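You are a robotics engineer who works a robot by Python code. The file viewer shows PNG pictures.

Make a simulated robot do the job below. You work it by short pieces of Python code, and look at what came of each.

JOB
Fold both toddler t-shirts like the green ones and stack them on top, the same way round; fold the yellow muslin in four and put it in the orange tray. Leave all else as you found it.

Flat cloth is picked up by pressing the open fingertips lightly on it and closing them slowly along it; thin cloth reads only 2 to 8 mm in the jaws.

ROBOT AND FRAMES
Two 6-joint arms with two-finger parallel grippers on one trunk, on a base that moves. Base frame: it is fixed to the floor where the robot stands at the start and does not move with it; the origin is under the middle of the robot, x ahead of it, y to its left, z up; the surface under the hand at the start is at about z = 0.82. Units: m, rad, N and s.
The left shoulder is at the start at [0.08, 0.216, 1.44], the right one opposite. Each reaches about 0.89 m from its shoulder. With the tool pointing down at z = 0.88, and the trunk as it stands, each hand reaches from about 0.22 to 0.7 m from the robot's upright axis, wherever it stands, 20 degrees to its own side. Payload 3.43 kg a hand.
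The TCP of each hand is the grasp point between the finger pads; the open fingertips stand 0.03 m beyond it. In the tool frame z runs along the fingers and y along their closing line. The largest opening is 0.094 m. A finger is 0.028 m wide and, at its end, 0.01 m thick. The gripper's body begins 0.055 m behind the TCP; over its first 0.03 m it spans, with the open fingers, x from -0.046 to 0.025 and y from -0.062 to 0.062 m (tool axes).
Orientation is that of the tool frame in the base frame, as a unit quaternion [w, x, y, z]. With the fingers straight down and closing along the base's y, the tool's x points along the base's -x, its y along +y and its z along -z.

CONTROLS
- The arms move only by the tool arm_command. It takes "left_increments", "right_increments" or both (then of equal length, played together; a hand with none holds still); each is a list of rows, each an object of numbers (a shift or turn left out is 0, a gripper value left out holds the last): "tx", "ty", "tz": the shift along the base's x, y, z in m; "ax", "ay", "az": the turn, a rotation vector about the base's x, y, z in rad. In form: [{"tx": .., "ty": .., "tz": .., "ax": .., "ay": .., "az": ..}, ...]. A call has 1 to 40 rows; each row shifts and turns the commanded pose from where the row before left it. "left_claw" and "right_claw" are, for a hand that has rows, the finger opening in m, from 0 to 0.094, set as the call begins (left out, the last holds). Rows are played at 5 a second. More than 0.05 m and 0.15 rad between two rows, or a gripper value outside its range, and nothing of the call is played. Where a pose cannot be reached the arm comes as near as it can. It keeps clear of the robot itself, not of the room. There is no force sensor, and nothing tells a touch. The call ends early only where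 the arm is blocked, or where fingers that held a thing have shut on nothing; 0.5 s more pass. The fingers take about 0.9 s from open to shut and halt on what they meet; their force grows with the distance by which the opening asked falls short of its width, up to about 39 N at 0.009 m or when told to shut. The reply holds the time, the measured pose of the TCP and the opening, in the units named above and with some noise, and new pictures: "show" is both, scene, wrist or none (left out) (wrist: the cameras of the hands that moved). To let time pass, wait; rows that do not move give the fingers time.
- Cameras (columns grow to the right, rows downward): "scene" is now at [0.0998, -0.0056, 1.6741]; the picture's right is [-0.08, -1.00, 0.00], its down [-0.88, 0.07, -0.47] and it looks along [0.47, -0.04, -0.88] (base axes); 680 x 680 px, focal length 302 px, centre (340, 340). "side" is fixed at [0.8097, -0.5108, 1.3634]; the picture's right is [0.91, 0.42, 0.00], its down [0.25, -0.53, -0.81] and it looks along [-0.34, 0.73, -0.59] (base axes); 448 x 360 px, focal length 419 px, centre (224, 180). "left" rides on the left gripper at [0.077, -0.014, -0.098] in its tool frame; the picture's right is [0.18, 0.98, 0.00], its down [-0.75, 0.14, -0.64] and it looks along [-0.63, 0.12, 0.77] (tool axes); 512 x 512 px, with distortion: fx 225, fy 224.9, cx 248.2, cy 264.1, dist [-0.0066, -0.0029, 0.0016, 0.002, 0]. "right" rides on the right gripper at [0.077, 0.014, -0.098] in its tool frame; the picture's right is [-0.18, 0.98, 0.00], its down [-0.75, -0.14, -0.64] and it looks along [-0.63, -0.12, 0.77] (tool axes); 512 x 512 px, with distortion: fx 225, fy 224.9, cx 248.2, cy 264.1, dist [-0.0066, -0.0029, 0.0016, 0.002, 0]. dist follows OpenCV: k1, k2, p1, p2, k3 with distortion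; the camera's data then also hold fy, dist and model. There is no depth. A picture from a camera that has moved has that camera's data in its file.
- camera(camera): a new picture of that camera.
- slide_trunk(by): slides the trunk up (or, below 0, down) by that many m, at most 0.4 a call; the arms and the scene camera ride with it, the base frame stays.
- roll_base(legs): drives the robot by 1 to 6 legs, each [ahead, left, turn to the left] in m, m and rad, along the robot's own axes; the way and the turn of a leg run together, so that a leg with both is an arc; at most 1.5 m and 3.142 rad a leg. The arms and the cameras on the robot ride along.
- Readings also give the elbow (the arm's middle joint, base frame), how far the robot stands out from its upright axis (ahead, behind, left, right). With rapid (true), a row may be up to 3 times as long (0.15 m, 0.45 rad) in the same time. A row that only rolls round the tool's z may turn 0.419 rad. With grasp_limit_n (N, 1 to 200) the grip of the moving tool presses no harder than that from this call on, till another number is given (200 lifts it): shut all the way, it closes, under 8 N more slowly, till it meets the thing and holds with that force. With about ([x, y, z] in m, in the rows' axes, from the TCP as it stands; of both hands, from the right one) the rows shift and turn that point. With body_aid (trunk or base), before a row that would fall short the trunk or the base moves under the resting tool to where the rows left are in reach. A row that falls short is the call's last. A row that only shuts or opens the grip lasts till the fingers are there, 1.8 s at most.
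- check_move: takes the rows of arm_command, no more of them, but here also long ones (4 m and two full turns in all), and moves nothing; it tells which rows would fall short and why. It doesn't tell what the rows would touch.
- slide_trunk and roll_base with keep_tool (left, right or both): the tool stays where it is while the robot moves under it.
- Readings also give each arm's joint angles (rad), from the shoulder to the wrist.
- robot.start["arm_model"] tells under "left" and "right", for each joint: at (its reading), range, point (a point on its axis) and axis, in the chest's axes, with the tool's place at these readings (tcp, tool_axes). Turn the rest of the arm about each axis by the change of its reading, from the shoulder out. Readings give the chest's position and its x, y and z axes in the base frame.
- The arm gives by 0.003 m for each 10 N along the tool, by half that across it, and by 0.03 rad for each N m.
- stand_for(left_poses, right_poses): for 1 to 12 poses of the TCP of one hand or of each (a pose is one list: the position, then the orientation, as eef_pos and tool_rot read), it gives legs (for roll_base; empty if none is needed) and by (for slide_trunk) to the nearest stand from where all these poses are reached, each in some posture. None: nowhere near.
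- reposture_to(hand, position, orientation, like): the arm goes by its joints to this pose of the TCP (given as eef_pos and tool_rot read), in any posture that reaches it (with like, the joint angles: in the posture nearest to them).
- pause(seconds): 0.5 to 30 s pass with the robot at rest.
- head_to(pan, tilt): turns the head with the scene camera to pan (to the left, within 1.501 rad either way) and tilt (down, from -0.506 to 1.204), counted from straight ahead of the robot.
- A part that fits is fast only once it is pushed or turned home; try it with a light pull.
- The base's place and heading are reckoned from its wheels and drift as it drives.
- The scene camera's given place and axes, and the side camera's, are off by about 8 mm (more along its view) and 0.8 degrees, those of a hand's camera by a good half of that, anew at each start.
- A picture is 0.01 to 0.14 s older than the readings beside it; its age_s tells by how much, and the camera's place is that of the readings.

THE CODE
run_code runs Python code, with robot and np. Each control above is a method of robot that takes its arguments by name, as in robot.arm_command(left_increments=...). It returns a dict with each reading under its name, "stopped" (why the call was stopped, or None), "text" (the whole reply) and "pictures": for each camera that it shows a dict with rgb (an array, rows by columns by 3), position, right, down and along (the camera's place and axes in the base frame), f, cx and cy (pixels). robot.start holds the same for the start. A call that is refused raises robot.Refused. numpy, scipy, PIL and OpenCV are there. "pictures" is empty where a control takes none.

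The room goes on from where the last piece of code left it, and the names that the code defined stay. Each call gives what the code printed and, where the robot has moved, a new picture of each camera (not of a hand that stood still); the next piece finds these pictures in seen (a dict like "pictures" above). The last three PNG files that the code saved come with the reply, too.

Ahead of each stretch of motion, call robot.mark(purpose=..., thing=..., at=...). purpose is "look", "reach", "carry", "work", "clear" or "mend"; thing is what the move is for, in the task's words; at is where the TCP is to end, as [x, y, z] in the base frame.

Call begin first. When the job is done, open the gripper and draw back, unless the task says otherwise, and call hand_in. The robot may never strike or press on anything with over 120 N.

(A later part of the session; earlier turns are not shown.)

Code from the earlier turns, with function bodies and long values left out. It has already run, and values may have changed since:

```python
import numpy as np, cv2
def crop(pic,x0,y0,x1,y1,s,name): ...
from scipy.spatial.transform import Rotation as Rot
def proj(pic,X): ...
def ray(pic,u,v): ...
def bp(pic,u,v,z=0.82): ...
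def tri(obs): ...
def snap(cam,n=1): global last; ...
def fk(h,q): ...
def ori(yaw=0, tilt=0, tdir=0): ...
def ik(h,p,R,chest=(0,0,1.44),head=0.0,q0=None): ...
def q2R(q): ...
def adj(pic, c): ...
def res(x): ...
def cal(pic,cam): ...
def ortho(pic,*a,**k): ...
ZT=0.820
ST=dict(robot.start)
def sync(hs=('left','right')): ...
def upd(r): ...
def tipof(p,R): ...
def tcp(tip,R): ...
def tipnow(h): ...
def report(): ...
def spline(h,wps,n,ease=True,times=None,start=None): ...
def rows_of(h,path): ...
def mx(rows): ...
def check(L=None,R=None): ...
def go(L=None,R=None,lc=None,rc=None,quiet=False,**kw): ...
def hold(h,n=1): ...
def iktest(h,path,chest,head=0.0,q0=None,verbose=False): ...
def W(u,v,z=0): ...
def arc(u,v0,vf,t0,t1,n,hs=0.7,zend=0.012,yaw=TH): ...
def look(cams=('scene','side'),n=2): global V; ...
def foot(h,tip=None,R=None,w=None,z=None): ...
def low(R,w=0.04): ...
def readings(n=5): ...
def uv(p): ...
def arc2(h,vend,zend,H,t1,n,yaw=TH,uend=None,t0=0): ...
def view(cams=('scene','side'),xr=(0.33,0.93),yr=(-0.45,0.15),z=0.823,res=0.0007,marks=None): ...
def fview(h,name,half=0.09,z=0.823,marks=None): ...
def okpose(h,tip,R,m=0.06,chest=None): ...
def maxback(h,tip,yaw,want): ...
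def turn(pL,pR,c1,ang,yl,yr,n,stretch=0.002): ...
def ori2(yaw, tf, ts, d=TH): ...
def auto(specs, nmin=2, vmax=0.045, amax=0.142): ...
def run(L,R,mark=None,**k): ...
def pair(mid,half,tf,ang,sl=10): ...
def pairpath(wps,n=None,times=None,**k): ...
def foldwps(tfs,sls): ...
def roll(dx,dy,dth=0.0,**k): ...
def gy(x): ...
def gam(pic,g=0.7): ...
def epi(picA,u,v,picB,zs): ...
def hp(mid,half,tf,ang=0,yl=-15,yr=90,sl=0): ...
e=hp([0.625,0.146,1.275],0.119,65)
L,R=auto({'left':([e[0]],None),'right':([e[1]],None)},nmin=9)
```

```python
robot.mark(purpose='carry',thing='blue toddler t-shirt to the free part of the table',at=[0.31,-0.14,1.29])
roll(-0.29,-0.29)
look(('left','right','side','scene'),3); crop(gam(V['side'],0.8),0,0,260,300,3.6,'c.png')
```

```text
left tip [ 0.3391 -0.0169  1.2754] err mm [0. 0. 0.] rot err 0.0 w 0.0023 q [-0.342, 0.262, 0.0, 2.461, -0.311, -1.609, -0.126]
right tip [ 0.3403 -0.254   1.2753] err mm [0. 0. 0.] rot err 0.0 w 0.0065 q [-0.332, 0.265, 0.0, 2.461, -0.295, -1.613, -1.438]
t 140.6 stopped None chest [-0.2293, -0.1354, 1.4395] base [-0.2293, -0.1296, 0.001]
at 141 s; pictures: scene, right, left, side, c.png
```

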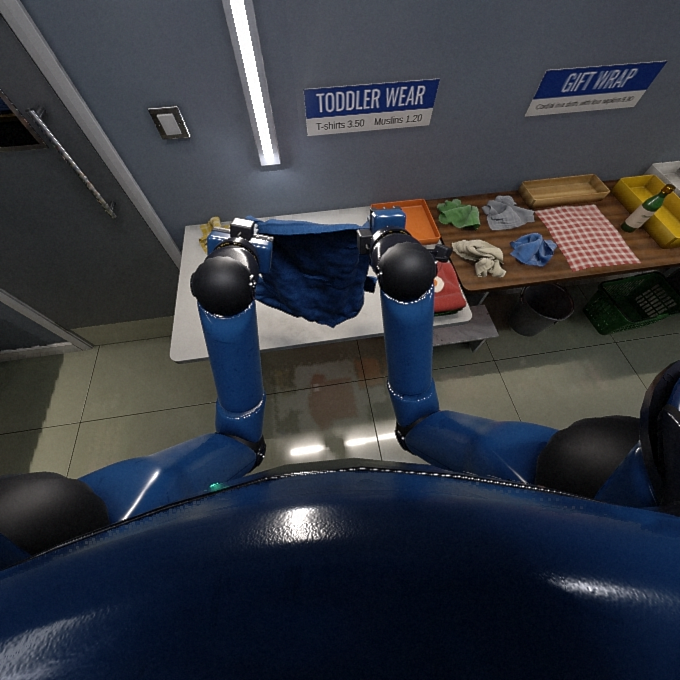

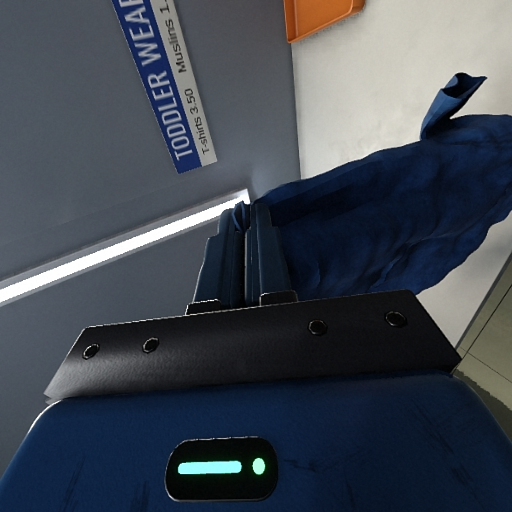

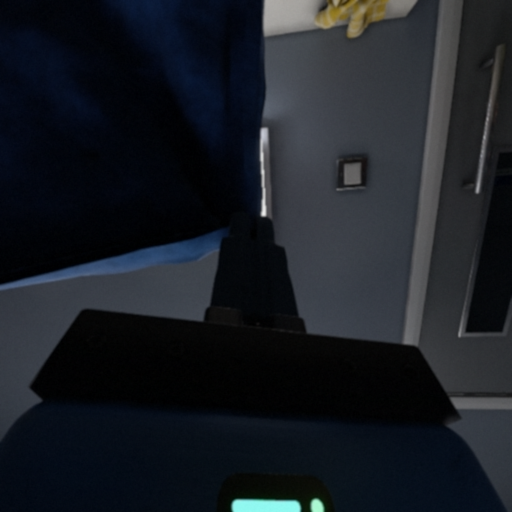

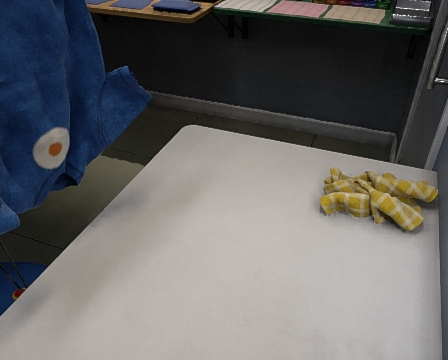

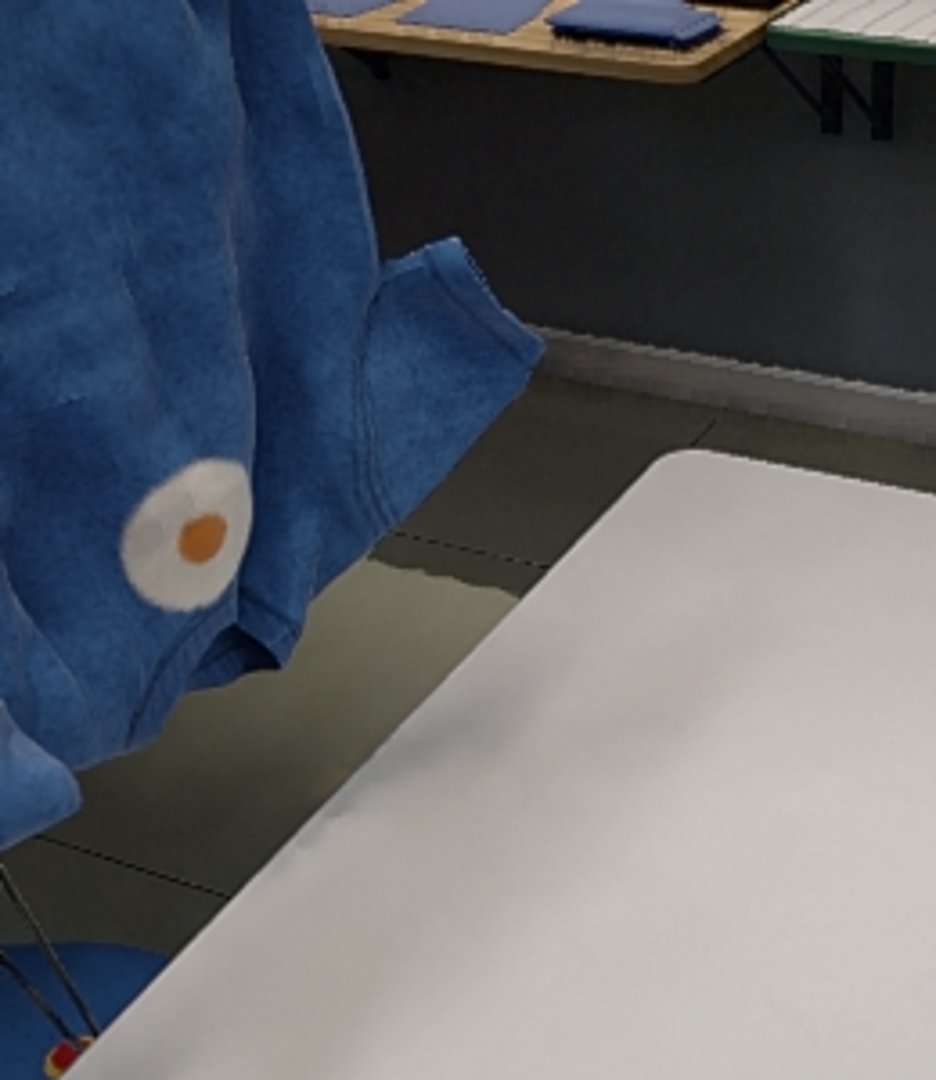

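```python
print(tri([(V['side'],78.5,185),(V['scene'],311,323)]),tri([(V['side'],47,197),(V['scene'],334,327)]))
print('edge',[bp(V['scene'],u,v,0.82).round(3) for u,v in [(200,359),(300,346),(370,336)]])
print('cuff R',tri([(V['right'],487,76),(V['scene'],371,288)]))
mid=(tipnow('left')+tipnow('right'))/2; print(mid)
for x,z,t in [(0.5,1.08,55),(0.55,1.04,55),(0.58,1.02,55),(0.6,1.0,60)]:
    e=hp([x,-0.135,z],0.119,t); print(x,iktest('left',[e[0]],ST['chest position']),iktest('right',[e[1]],ST['chest position']))
```

```text
(array([ 0.34174061, -0.09620422,  0.92241739]), [0.003983003778340449, 0.003983003778340386]) (array([ 0.32218685, -0.15657316,  0.92854982]), [0.010885094015529492, 0.01088509401552954])
edge [array([0.301, 0.259, 0.82 ]), array([ 0.319, -0.055,  0.82 ]), array([ 0.336, -0.284,  0.82 ])]
cuff R (array([ 0.38072187, -0.28107485,  1.00504725]), [0.007444472556403392, 0.007444472556403443])
[ 0.33972575 -0.13545878  1.27534361]
0.5 (np.float64(0.0), array([1.66, 1.52, 0.92, 2.67, 0.94, 2.96])) (np.float64(0.0), array([1.66, 1.52, 0.92, 2.67, 0.94, 1.65]))
0.55 (np.float64(0.0), array([1.68, 1.63, 1.23, 2.66, 1.14, 2.98])) (np.float64(0.0), array([1.68, 1.63, 1.23, 2.66, 1.14, 1.67]))
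0.58 (np.float64(0.0), array([1.69, 1.6 , 1.09, 2.65, 1.26, 3.  ])) (np.float64(0.0), array([1.69, 1.6 , 1.09, 2.65, 1.26, 1.69]))
0.6 (np.float64(0.0), array([1.69, 1.55, 0.9 , 2.56, 1.49, 2.91])) (np.float64(0.0), array([1.69, 1.55, 0.89, 2.55, 1.49, 1.79]))
at 141 s; pictures: none, as the robot has not moved
```

```python
ws=[hp([x,-0.135+(x-0.34)*0.03,z],0.119,t,a) for x,z,t,a in [(0.318,1.205,58,0.5),(0.322,1.155,55,1),(0.40,1.115,53,1.5),(0.49,1.05,52,2),(0.572,0.992,52,2)]]
L,R=auto({'left':([w[0] for w in ws],None),'right':([w[1] for w in ws],None)},nmin=17)
run(L,R,('work','blue toddler t-shirt, lay flat'))
look(('side','scene'),3); crop(gam(V['side'],0.8),0,100,300,360,3.6,'c.png')
```

```text
{'left_increments': (np.float64(0.037), np.float64(0.038)), 'right_increments': (np.float64(0.037), np.float64(0.036))}
every row is in reach
left tip [ 0.5688 -0.0087  0.9922] err mm [0.9 0.3 0.1] rot err 0.005 w 0.0023 q [-0.182, 0.552, 0.0, 1.093, -0.248, -0.759, 0.056]
right tip [ 0.5766 -0.246   0.9919] err mm [ 0.5  1.  -0.1] rot err 0.003 w 0.0065 q [-0.18, 0.579, 0.0, 1.044, -0.178, -0.73, -1.346]
t 147.8 stopped None chest [-0.2285, -0.1346, 1.4395] base [-0.2292, -0.1295, 0.001]
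at 148 s; pictures: scene, right, left, side, c.png
```

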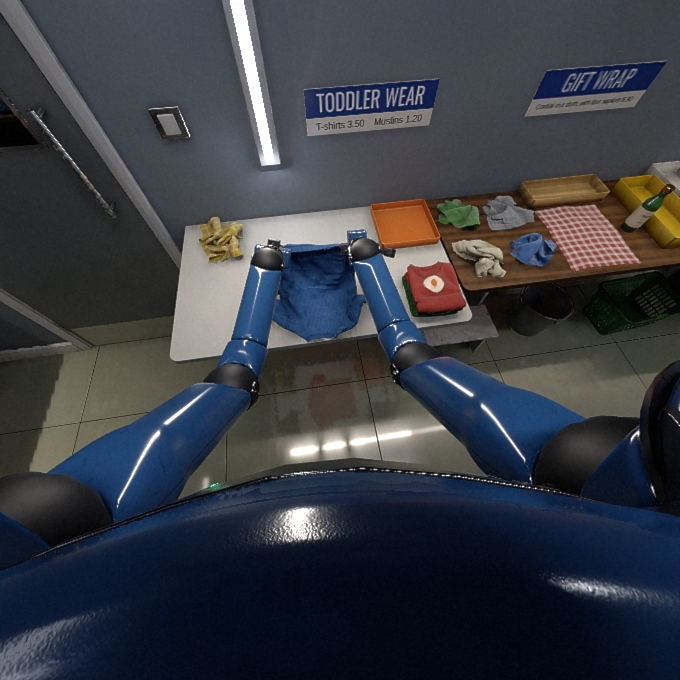

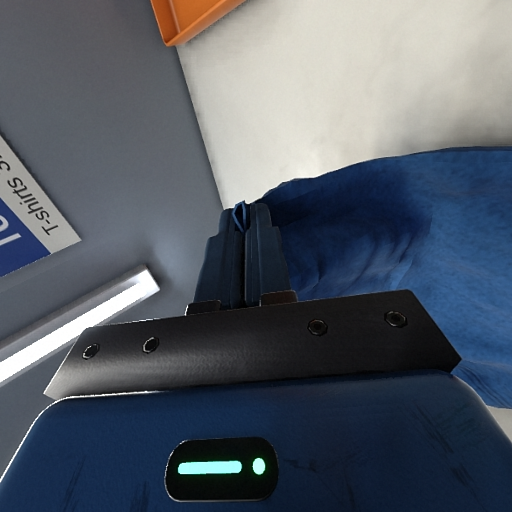

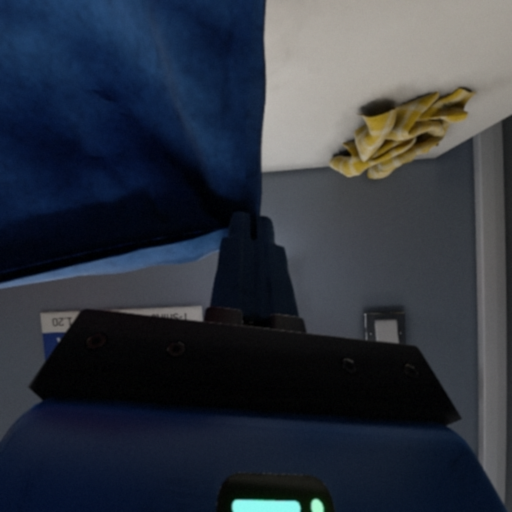

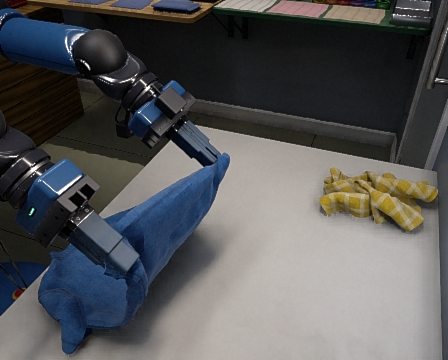

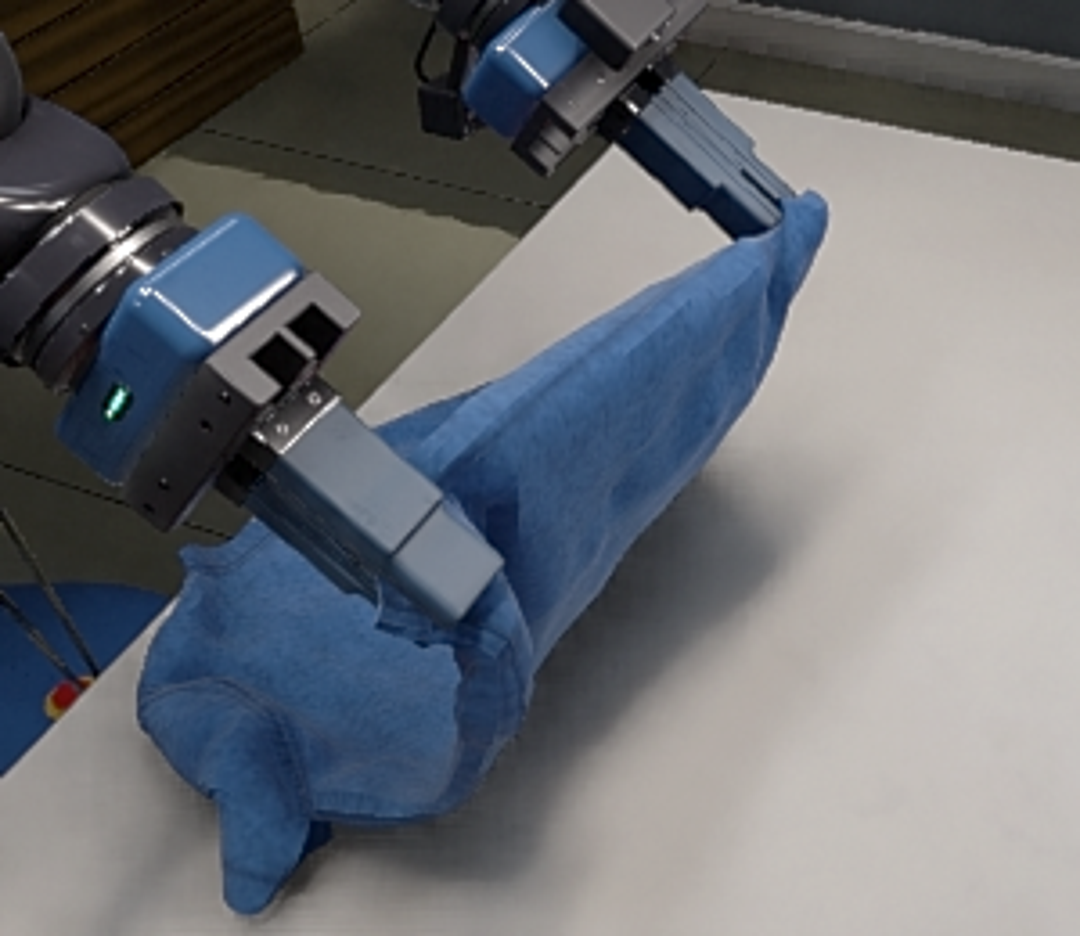

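```python
roll(0.372,0.0,keep_tool='both')
view(('scene','side'),yr=(-0.45,0.2))
```

```text
left tip [ 0.5678 -0.0062  0.9913] err mm [0. 0. 0.] rot err 0.0 w 0.0023 q [-0.546, -0.468, 0.0, 2.267, -0.525, -1.042, 0.408]
right tip [ 0.577  -0.2432  0.9916] err mm [0. 0. 0.] rot err 0.0 w 0.0065 q [-0.527, -0.443, 0.0, 2.257, -0.457, -1.019, -0.997]
t 155.9 stopped None chest [0.1429, -0.1332, 1.4395] base [0.1379, -0.1355, 0.006]
at 156 s; pictures: scene, side, a.png
```

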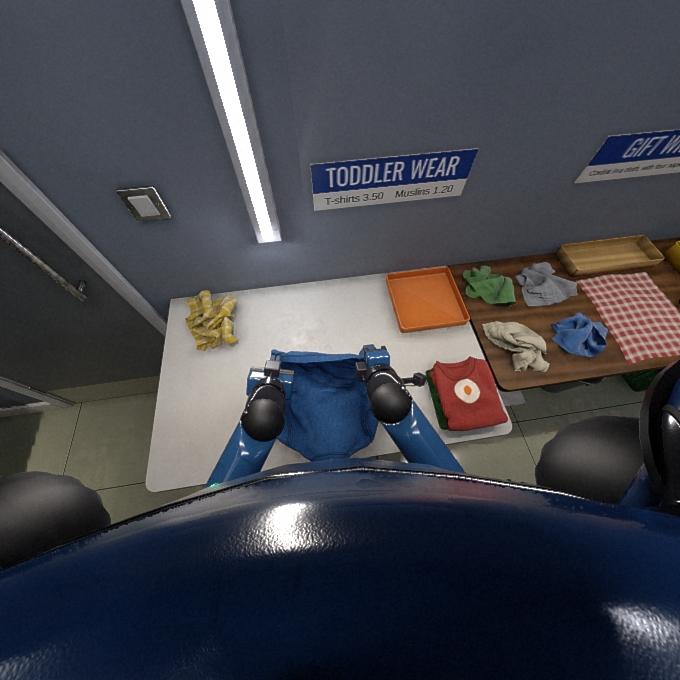

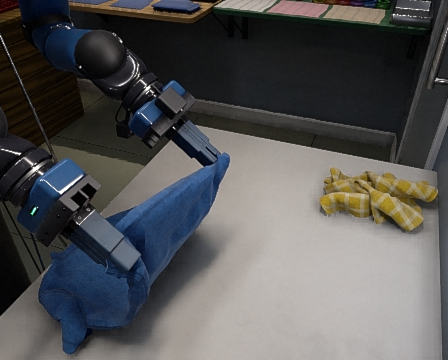

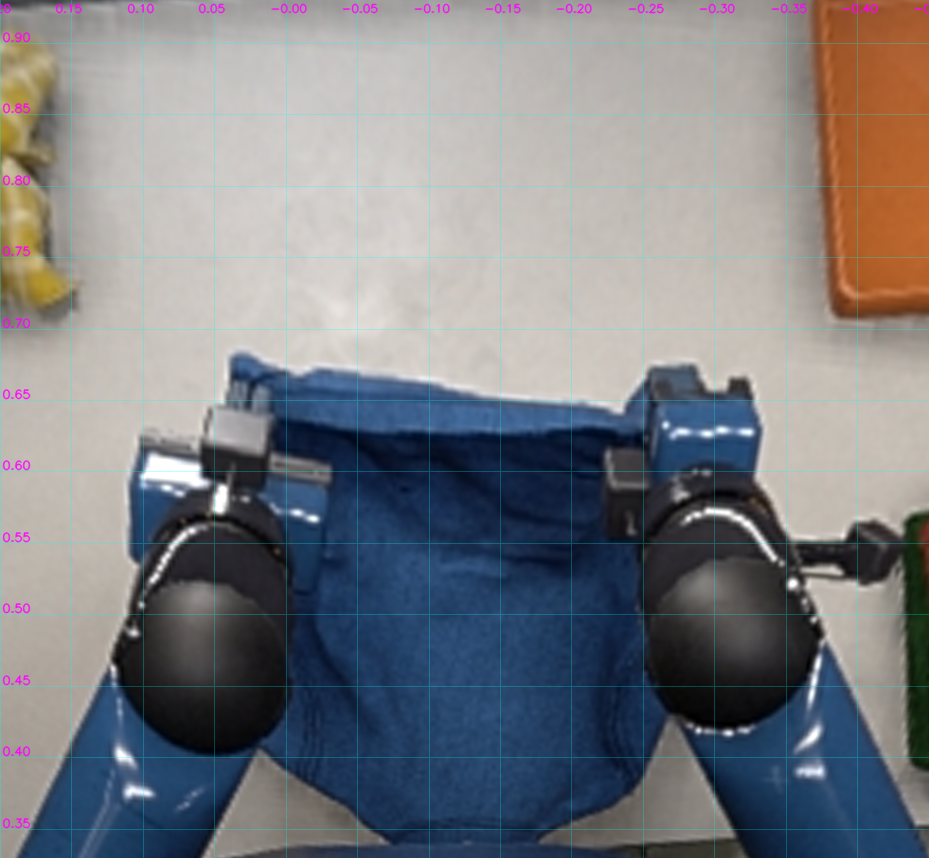

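```python
ws=[hp([x,-0.125+(x-0.57)*0.03,z],hf,t,2.5,yl=yl) for x,z,t,hf,yl in [(0.64,0.935,28,0.120,-12),(0.69,0.875,2,0.122,-8),(0.708,0.845,-8,0.123,-5)]]
L,R=auto({'left':([w[0] for w in ws],None),'right':([w[1] for w in ws],None)},nmin=11)
run(L,R,('work','blue toddler t-shirt, lay flat'))
view(('scene','side','left','right'),yr=(-0.45,0.2)); crop(gam(V['side'],0.8),0,130,330,360,3.4,'c.png')
```

```text
{'left_increments': (np.float64(0.023), np.float64(0.126)), 'right_increments': (np.float64(0.023), np.float64(0.124))}
every row is in reach
left tip [0.7034 0.0016 0.8445] err mm [ 0.7 -0.4 -0.5] rot err 0.002 w 0.0023 q [-0.159, 0.499, 0.0, 0.997, 0.028, -1.63, 0.11]
right tip [ 0.714  -0.2431  0.8447] err mm [ 0.7  0.7 -0.3] rot err 0.002 w 0.0065 q [-0.197, 0.555, 0.0, 0.902, 0.021, -1.595, -1.414]
t 158.6 stopped None chest [0.1437, -0.133, 1.4395] base [0.1379, -0.1355, 0.006]
at 159 s; pictures: scene, right, left, side, a.png, c.png
```

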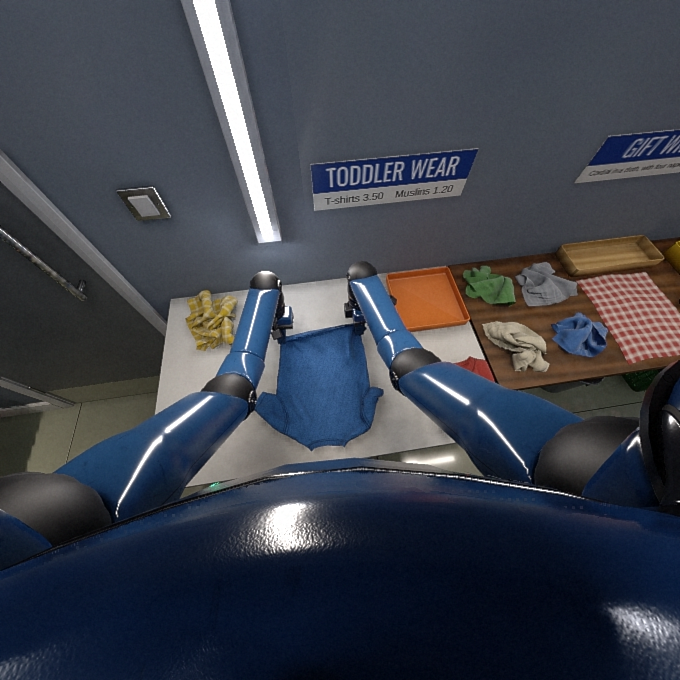

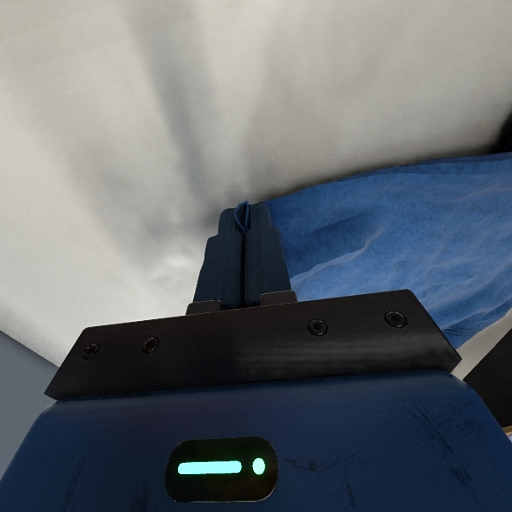

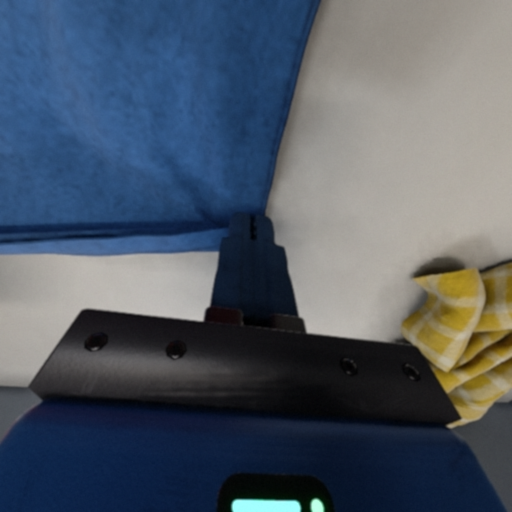

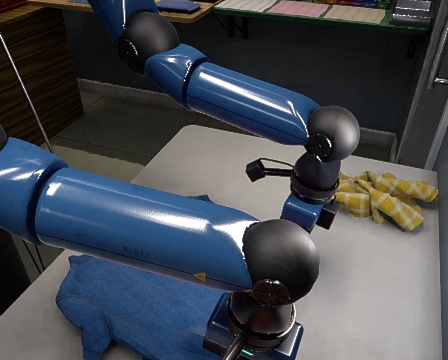

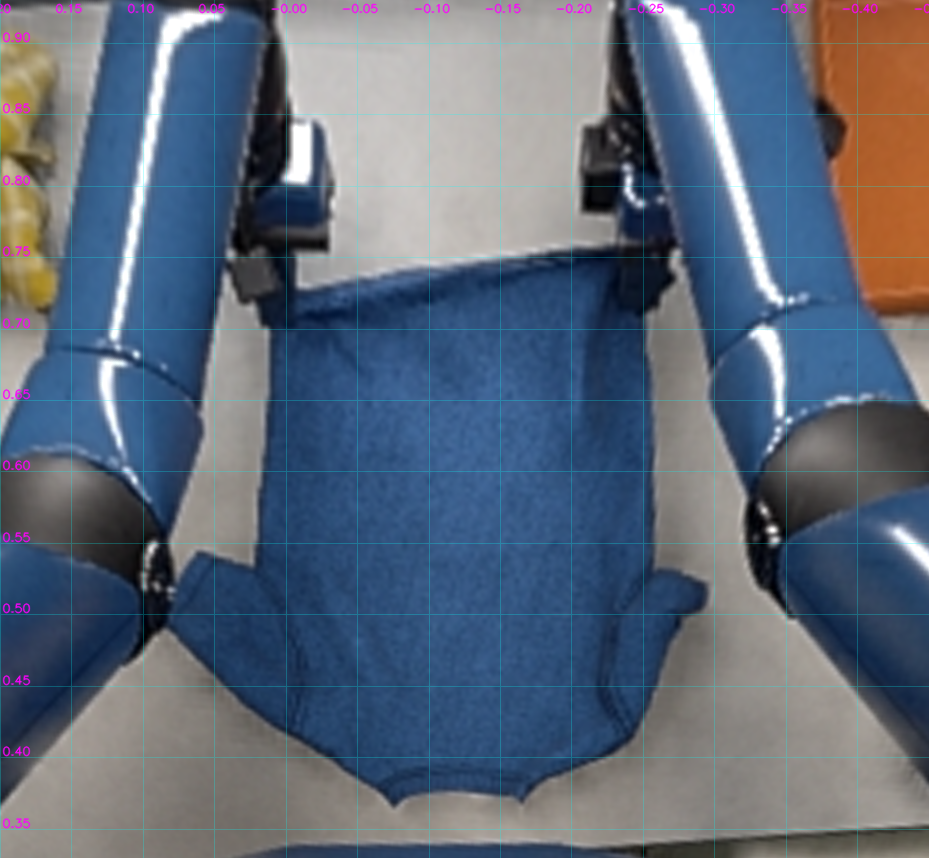

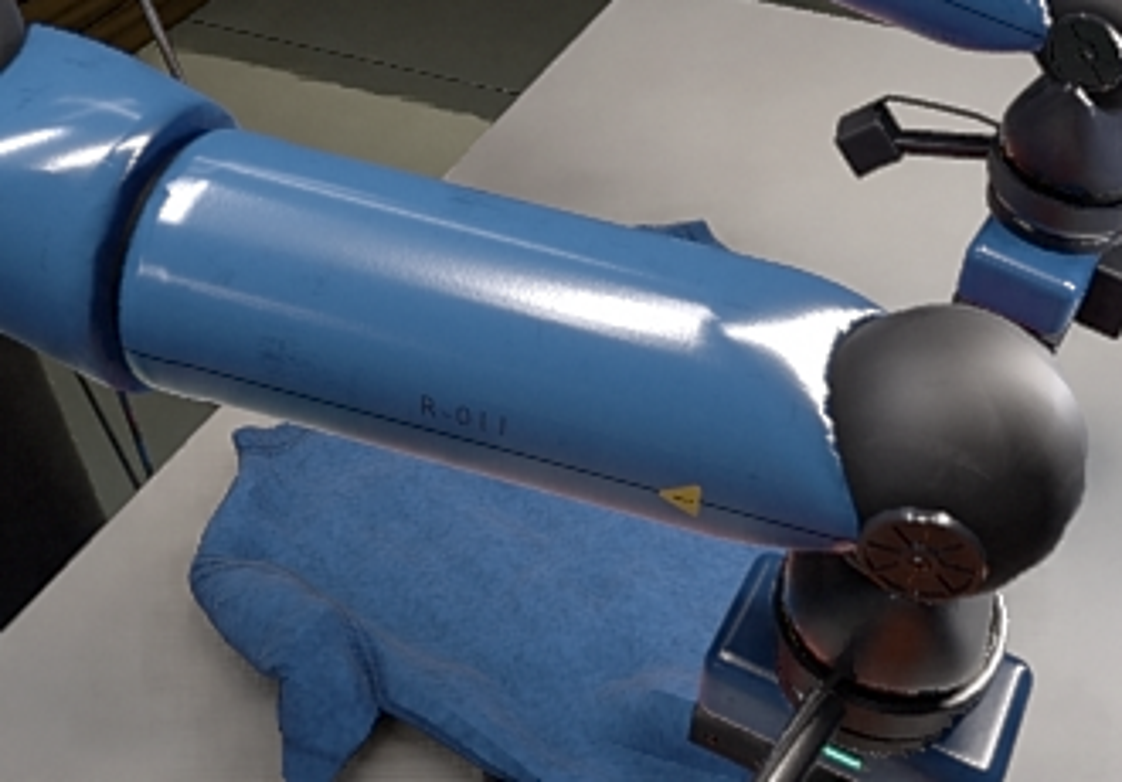

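```python
ws=[hp([x,-0.121+(x-0.708)*0.03,z],hf,t,2.5,yl=-5) for x,z,t,hf in [(0.713,0.838,-6,0.123),(0.74,0.832,2,0.123),(0.775,0.831,12,0.123),(0.785,0.86,16,0.123)]]
L=spline('left',[w[0] for w in ws],9,times=[0.3,0.55,0.8,1],ease=False); R=spline('right',[w[1] for w in ws],9,times=[0.3,0.55,0.8,1],ease=False)
run(L,R,('clear','blue toddler t-shirt, hem'),lc=0.022,rc=0.022)
view(('scene','side','left','right'),yr=(-0.45,0.2)); crop(gam(V['side'],0.8),0,130,330,360,3.4,'c.png')
```

```text
{'left_increments': (np.float64(0.021), np.float64(0.078)), 'right_increments': (np.float64(0.021), np.float64(0.078))}
every row is in reach
left tip [0.7793 0.0045 0.8599] err mm [-0.4  0.4 -0.1] rot err 0.004 w 0.022 q [-0.166, 0.422, 0.0, 1.145, -0.054, -1.293, 0.122]
right tip [ 0.7897 -0.2415  0.8601] err mm [-0.5  0.1  0.2] rot err 0.004 w 0.0217 q [-0.199, 0.468, 0.0, 1.072, -0.045, -1.269, -1.403]
t 161.2 stopped None chest [0.1424, -0.1331, 1.4395] base [0.1378, -0.1355, 0.006]
at 161 s; pictures: scene, right, left, side, a.png, c.png
```

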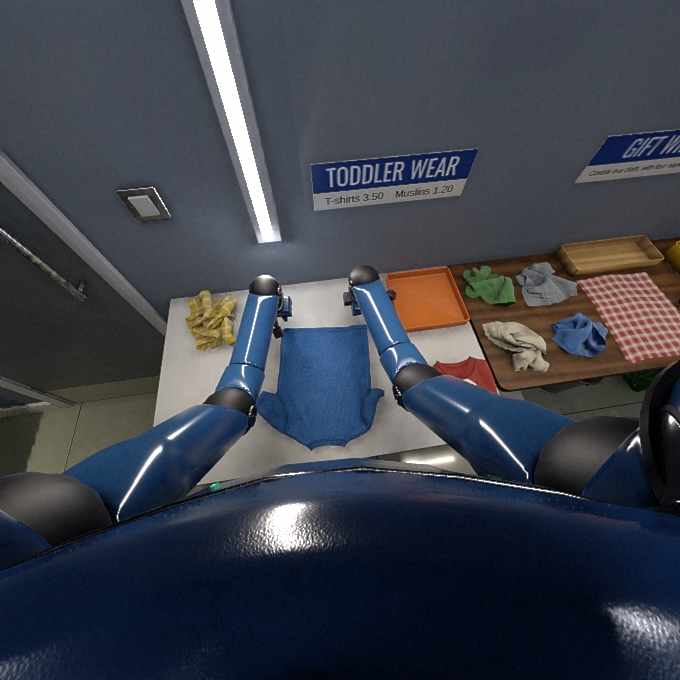

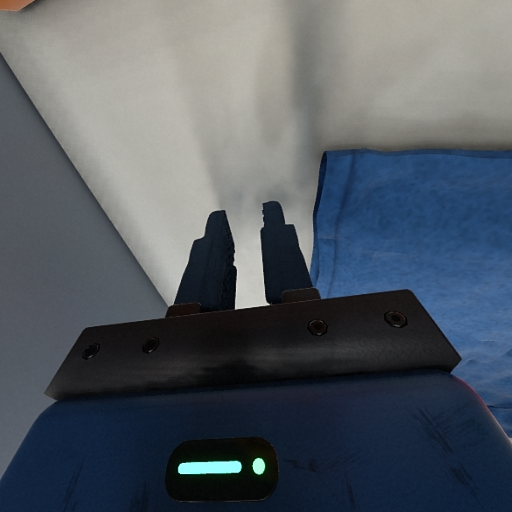

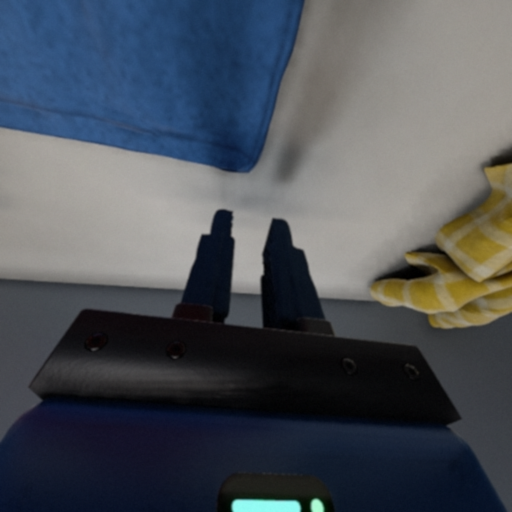

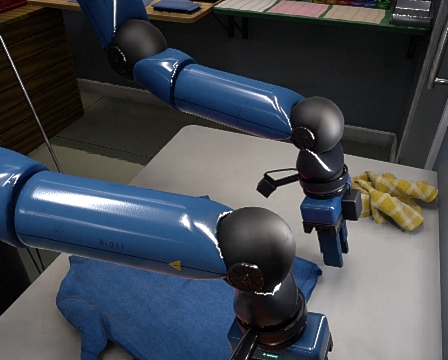

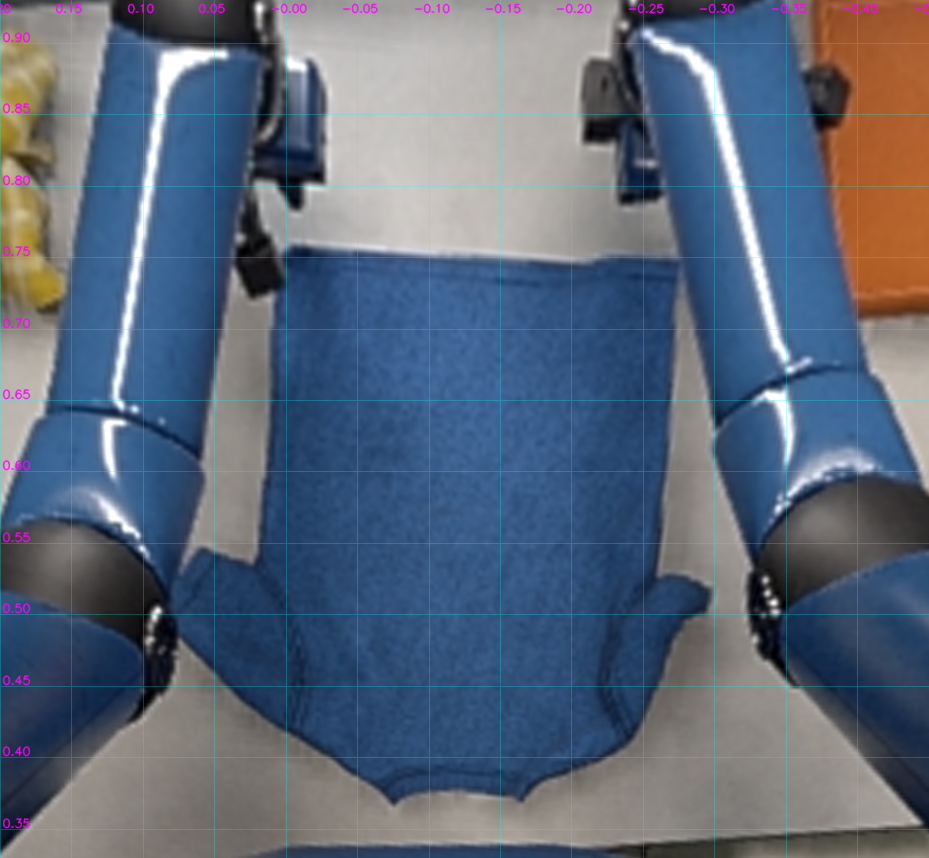

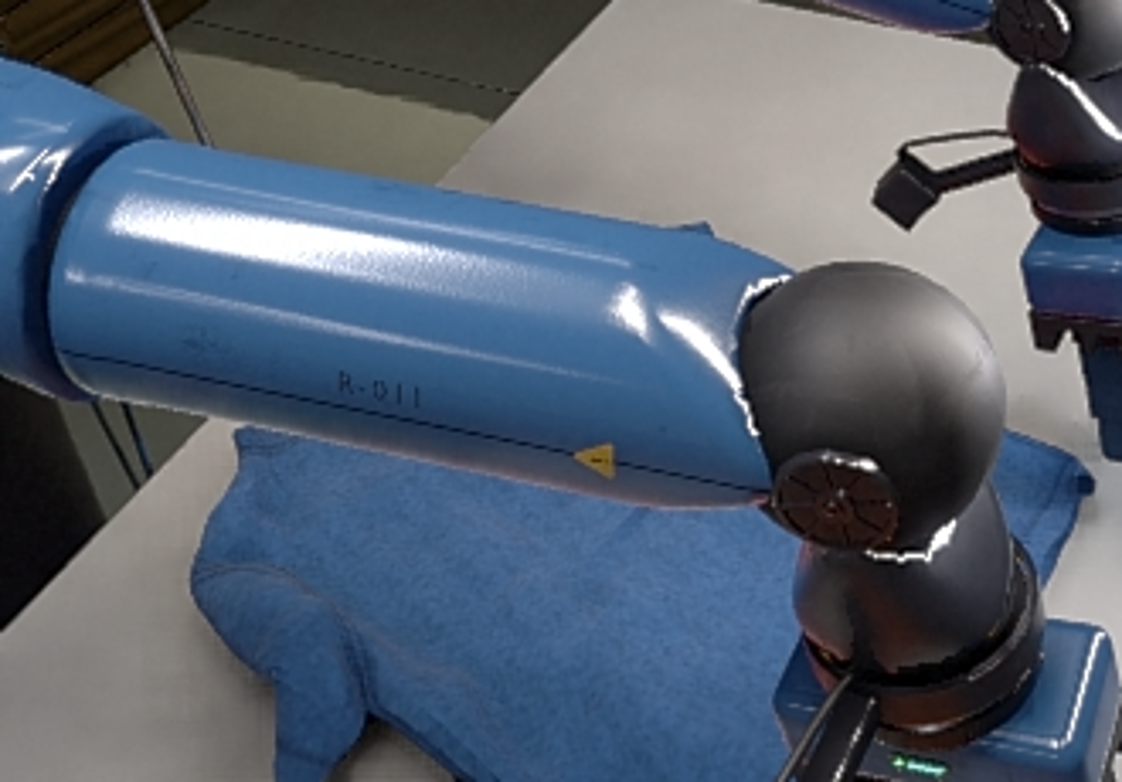

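```python
OB=np.array([0.367,-0.121]); TB=-2.1
ub=np.array([np.cos(np.radians(TB)),np.sin(np.radians(TB)),0]); vb=np.array([-ub[1],ub[0],0])
def B(u,v,z=0): return np.r_[OB,ZT+z]+u*ub+v*vb
def oB(tf=0,ts=0,yaw=0):
    # closing across the shirt; tf: tips lean away from me; ts: tips lean to the left
    return Rot.from_rotvec(ub*np.radians(ts)).as_matrix()@ori(TB+yaw,tf,TB)
print(oB(0,30)[:,2])
for tf in (10,14,18,22): print(tf,iktest('left',[(B(0.368,-0.122,0.004),oB(tf))],ST['chest position']),iktest('right',[(B(0.368,0.122,0.004),oB(tf))],ST['chest position']))
```

```text
[ 0.01832185  0.4996642  -0.8660254 ]
10 (np.float64(0.0069), array([1.24, 1.29, 0.18, 2.74, 1.08, 2.35])) (np.float64(0.0119), array([1.25, 1.28, 0.18, 2.73, 1.08, 2.28]))
14 (np.float64(0.0), array([1.23, 1.33, 0.25, 2.69, 1.08, 2.31])) (np.float64(0.0052), array([1.23, 1.29, 0.18, 2.67, 1.12, 2.23]))
18 (np.float64(0.0), array([1.21, 1.46, 0.5 , 2.65, 1.02, 2.28])) (np.float64(0.0), array([1.22, 1.36, 0.3 , 2.61, 1.1 , 2.18]))
22 (np.float64(0.0), array([1.19, 1.53, 0.61, 2.59, 1.03, 2.25])) (np.float64(0.0), array([1.2 , 1.46, 0.48, 2.56, 1.07, 2.15]))
at 161 s; pictures: none, as the robot has not moved
```

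```python
RHl=oB(19); RSr=oB(4)
gL=B(0.367,-0.122); gR=B(0.135,-0.175)
L,R=auto({'left':([(B(0.39,0.0,0.05),oB(19)),(gL+[0,0,0.025],RHl)],[0.5,1]),
 'right':([([0.66,-0.28,0.89],ori2(45,9,0,0)),(gR+[0,0,0.055],RSr)],[0.5,1])})
run(L,R,('reach','blue toddler t-shirt, right sleeve and hem corner','right'),lc=0.03,rc=0.034)
look(('right','left','side','scene'),4); crop(gam(V['right'],0.7),100,80,420,330,3.5,'a.png'); fview('left','b.png'); crop(gam(V['side'],0.8),30,250,200,360,6,'c.png')
```

```text
{'left_increments': (np.float64(0.022), np.float64(0.01)), 'right_increments': (np.float64(0.025), np.float64(0.139))}
every row is in reach
left tip [ 0.7284 -0.2563  0.8452] err mm [-0.8  0.1  0.2] rot err 0.004 w 0.03 q [-0.667, 0.628, 0.0, 0.738, -0.213, -1.105, 0.693]
right tip [ 0.4945 -0.3007  0.8754] err mm [-1.   0.1  0.4] rot err 0.007 w 0.0346 q [-0.183, -0.265, 0.0, 2.046, -0.016, -1.712, 0.229]
t 164.6 stopped None chest [0.1422, -0.1336, 1.4395] base [0.1378, -0.1355, 0.006]
at 165 s; pictures: scene, right, left, side, a.png, b.png, c.png
```

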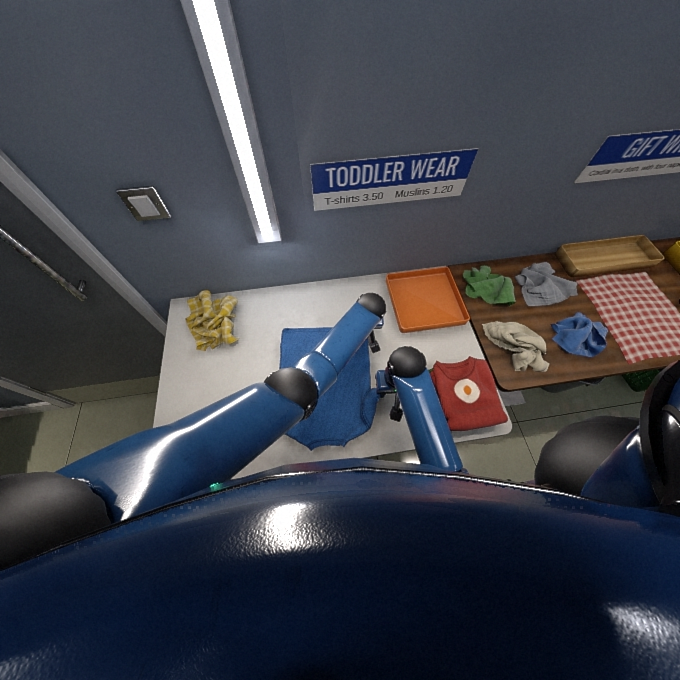

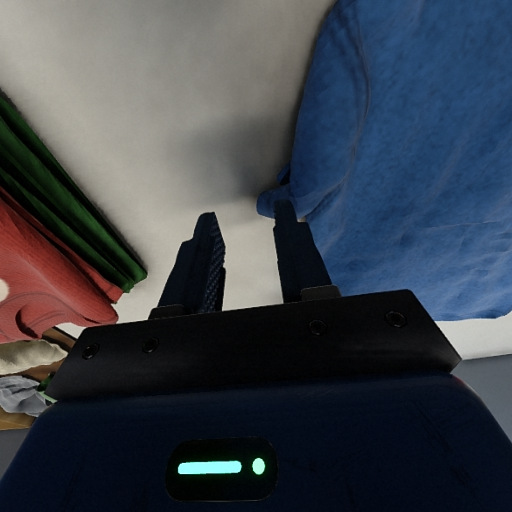

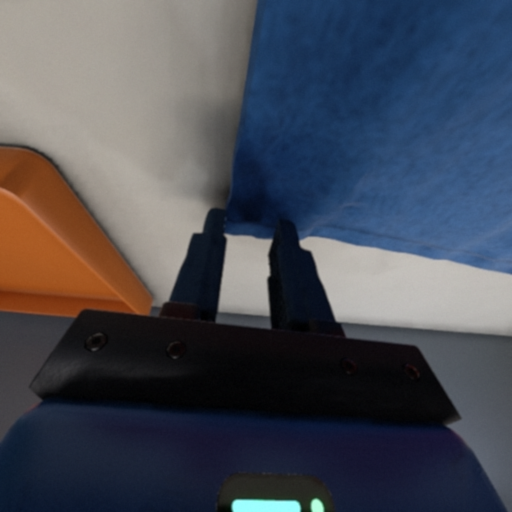

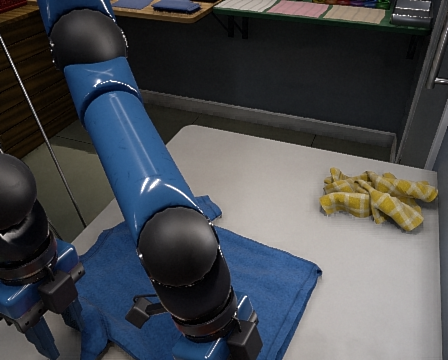

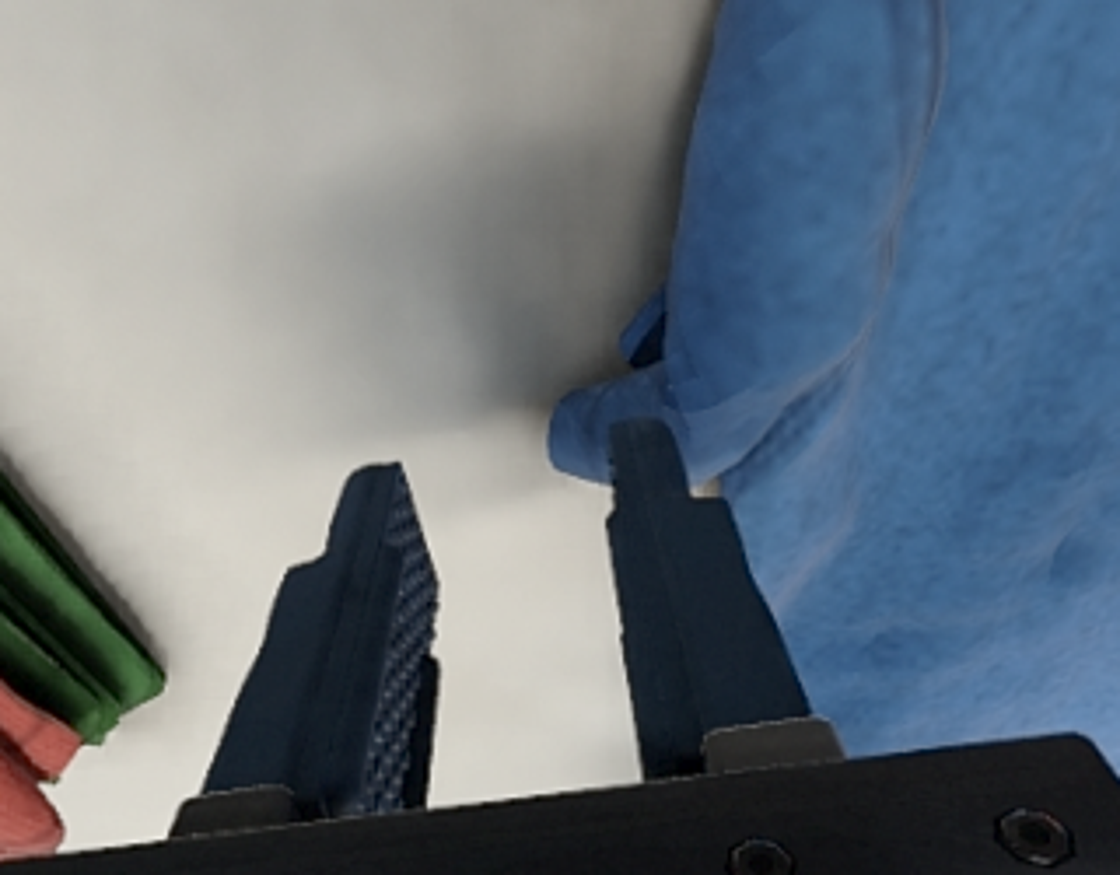

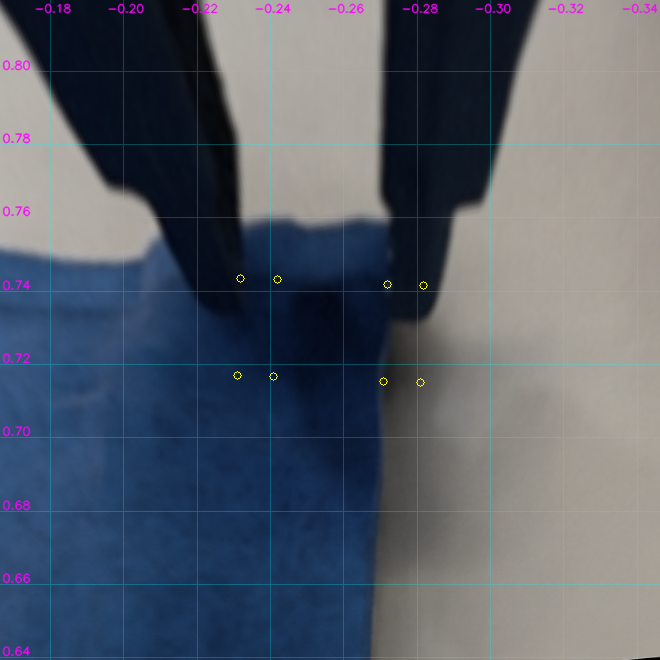

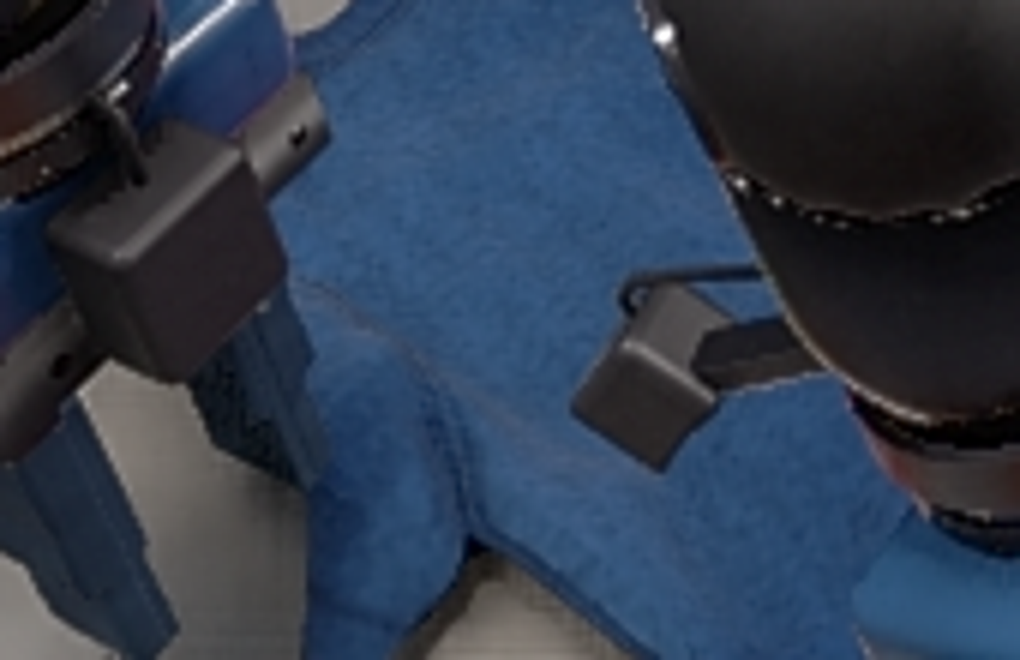

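```python
Vr=cal(snap('right',8),'right')
ortho(gam(Vr,0.6),'a.png',xr=(0.40,0.56),yr=(-0.33,-0.2),z=0.823,res=0.00018,grid=0.01)
crop(gam(Vr,0.6),245,120,335,230,9,'b.png')
```

```text
at 165 s; pictures: a.png, b.png
```

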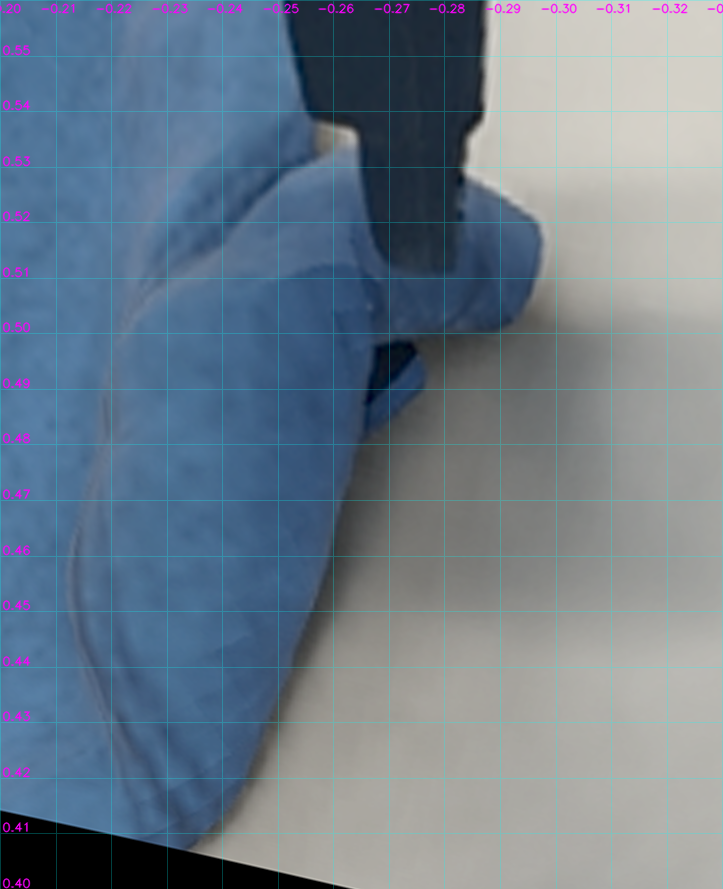

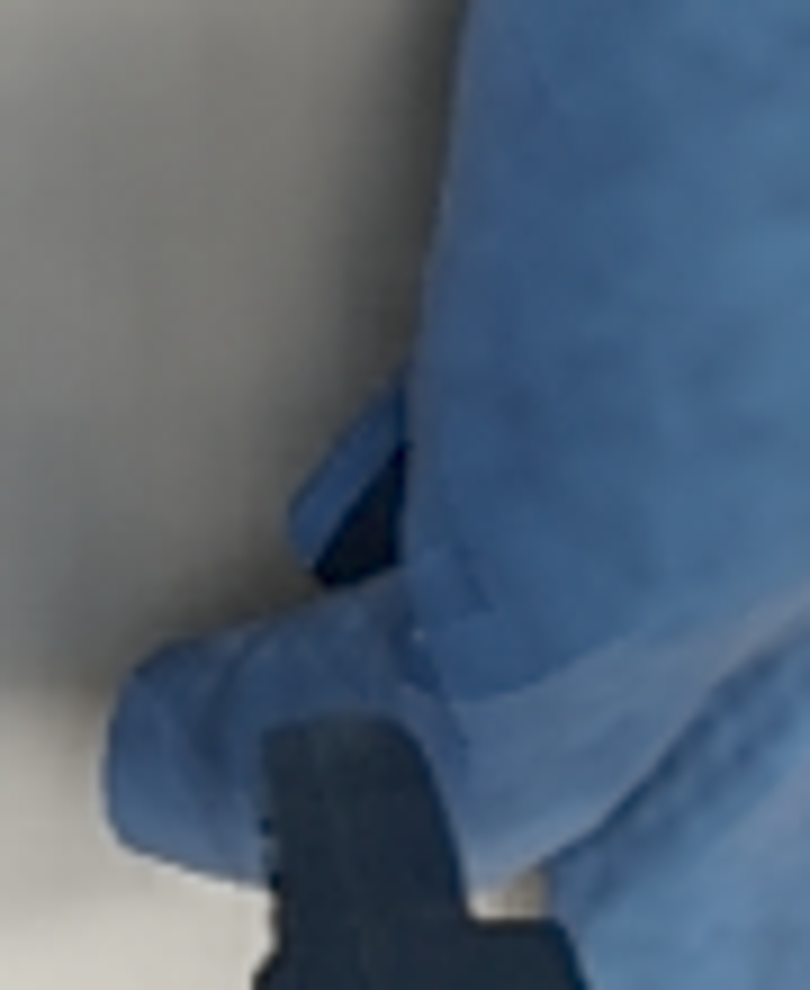

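```python
Rv=oB(0)
R=spline('right',[([0.482,-0.299,0.838],Rv),([0.482,-0.296,0.829],Rv),([0.483,-0.289,0.8245],Rv),([0.483,-0.289,0.8207],Rv)],6,times=[0.45,0.65,0.85,1],ease=False)
run(None,R,('work','blue toddler t-shirt, draw out the right sleeve'))
R=spline('right',[([0.478,-0.345,0.8207],Rv)],6)
go(None,R)
look(('right','side','scene'),4); crop(gam(V['right'],0.7),100,60,420,330,3.5,'a.png'); ortho(gam(V['right'],0.7),'b.png',xr=(0.38,0.58),yr=(-0.39,-0.19),z=0.823,res=0.00025,grid=0.02,marks=foot('right'))
```

```text
{'right_increments': (np.float64(0.018), np.float64(0.026))}
every row is in reach
left tip [ 0.7279 -0.2565  0.8451] err mm [-1.3 -0.1  0.1] rot err 0.004 w 0.03 q [-0.667, 0.628, 0.0, 0.737, -0.213, -1.103, 0.693]
right tip [ 0.483  -0.2884  0.8234] err mm [-0.2  0.4  2.7] rot err 0.009 w 0.0346 q [-0.22, -0.25, 0.0, 1.871, 0.003, -1.616, 0.264]
t 166.2 stopped None chest [0.1417, -0.1333, 1.4396] base [0.1378, -0.1355, 0.006]
left tip [ 0.7282 -0.2562  0.8451] err mm [-1.   0.2  0.1] rot err 0.005 w 0.03 q [-0.667, 0.628, 0.0, 0.737, -0.213, -1.103, 0.693]
right tip [ 0.4781 -0.3427  0.8231] err mm [-0.1  1.9  2.4] rot err 0.013 w 0.0346 q [-0.005, -0.281, 0.0, 1.895, 0.012, -1.609, 0.049]
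t 167.8 stopped None chest [0.142, -0.1328, 1.4395] base [0.1378, -0.1355, 0.006]
at 168 s; pictures: scene, right, side, a.png, b.png
```

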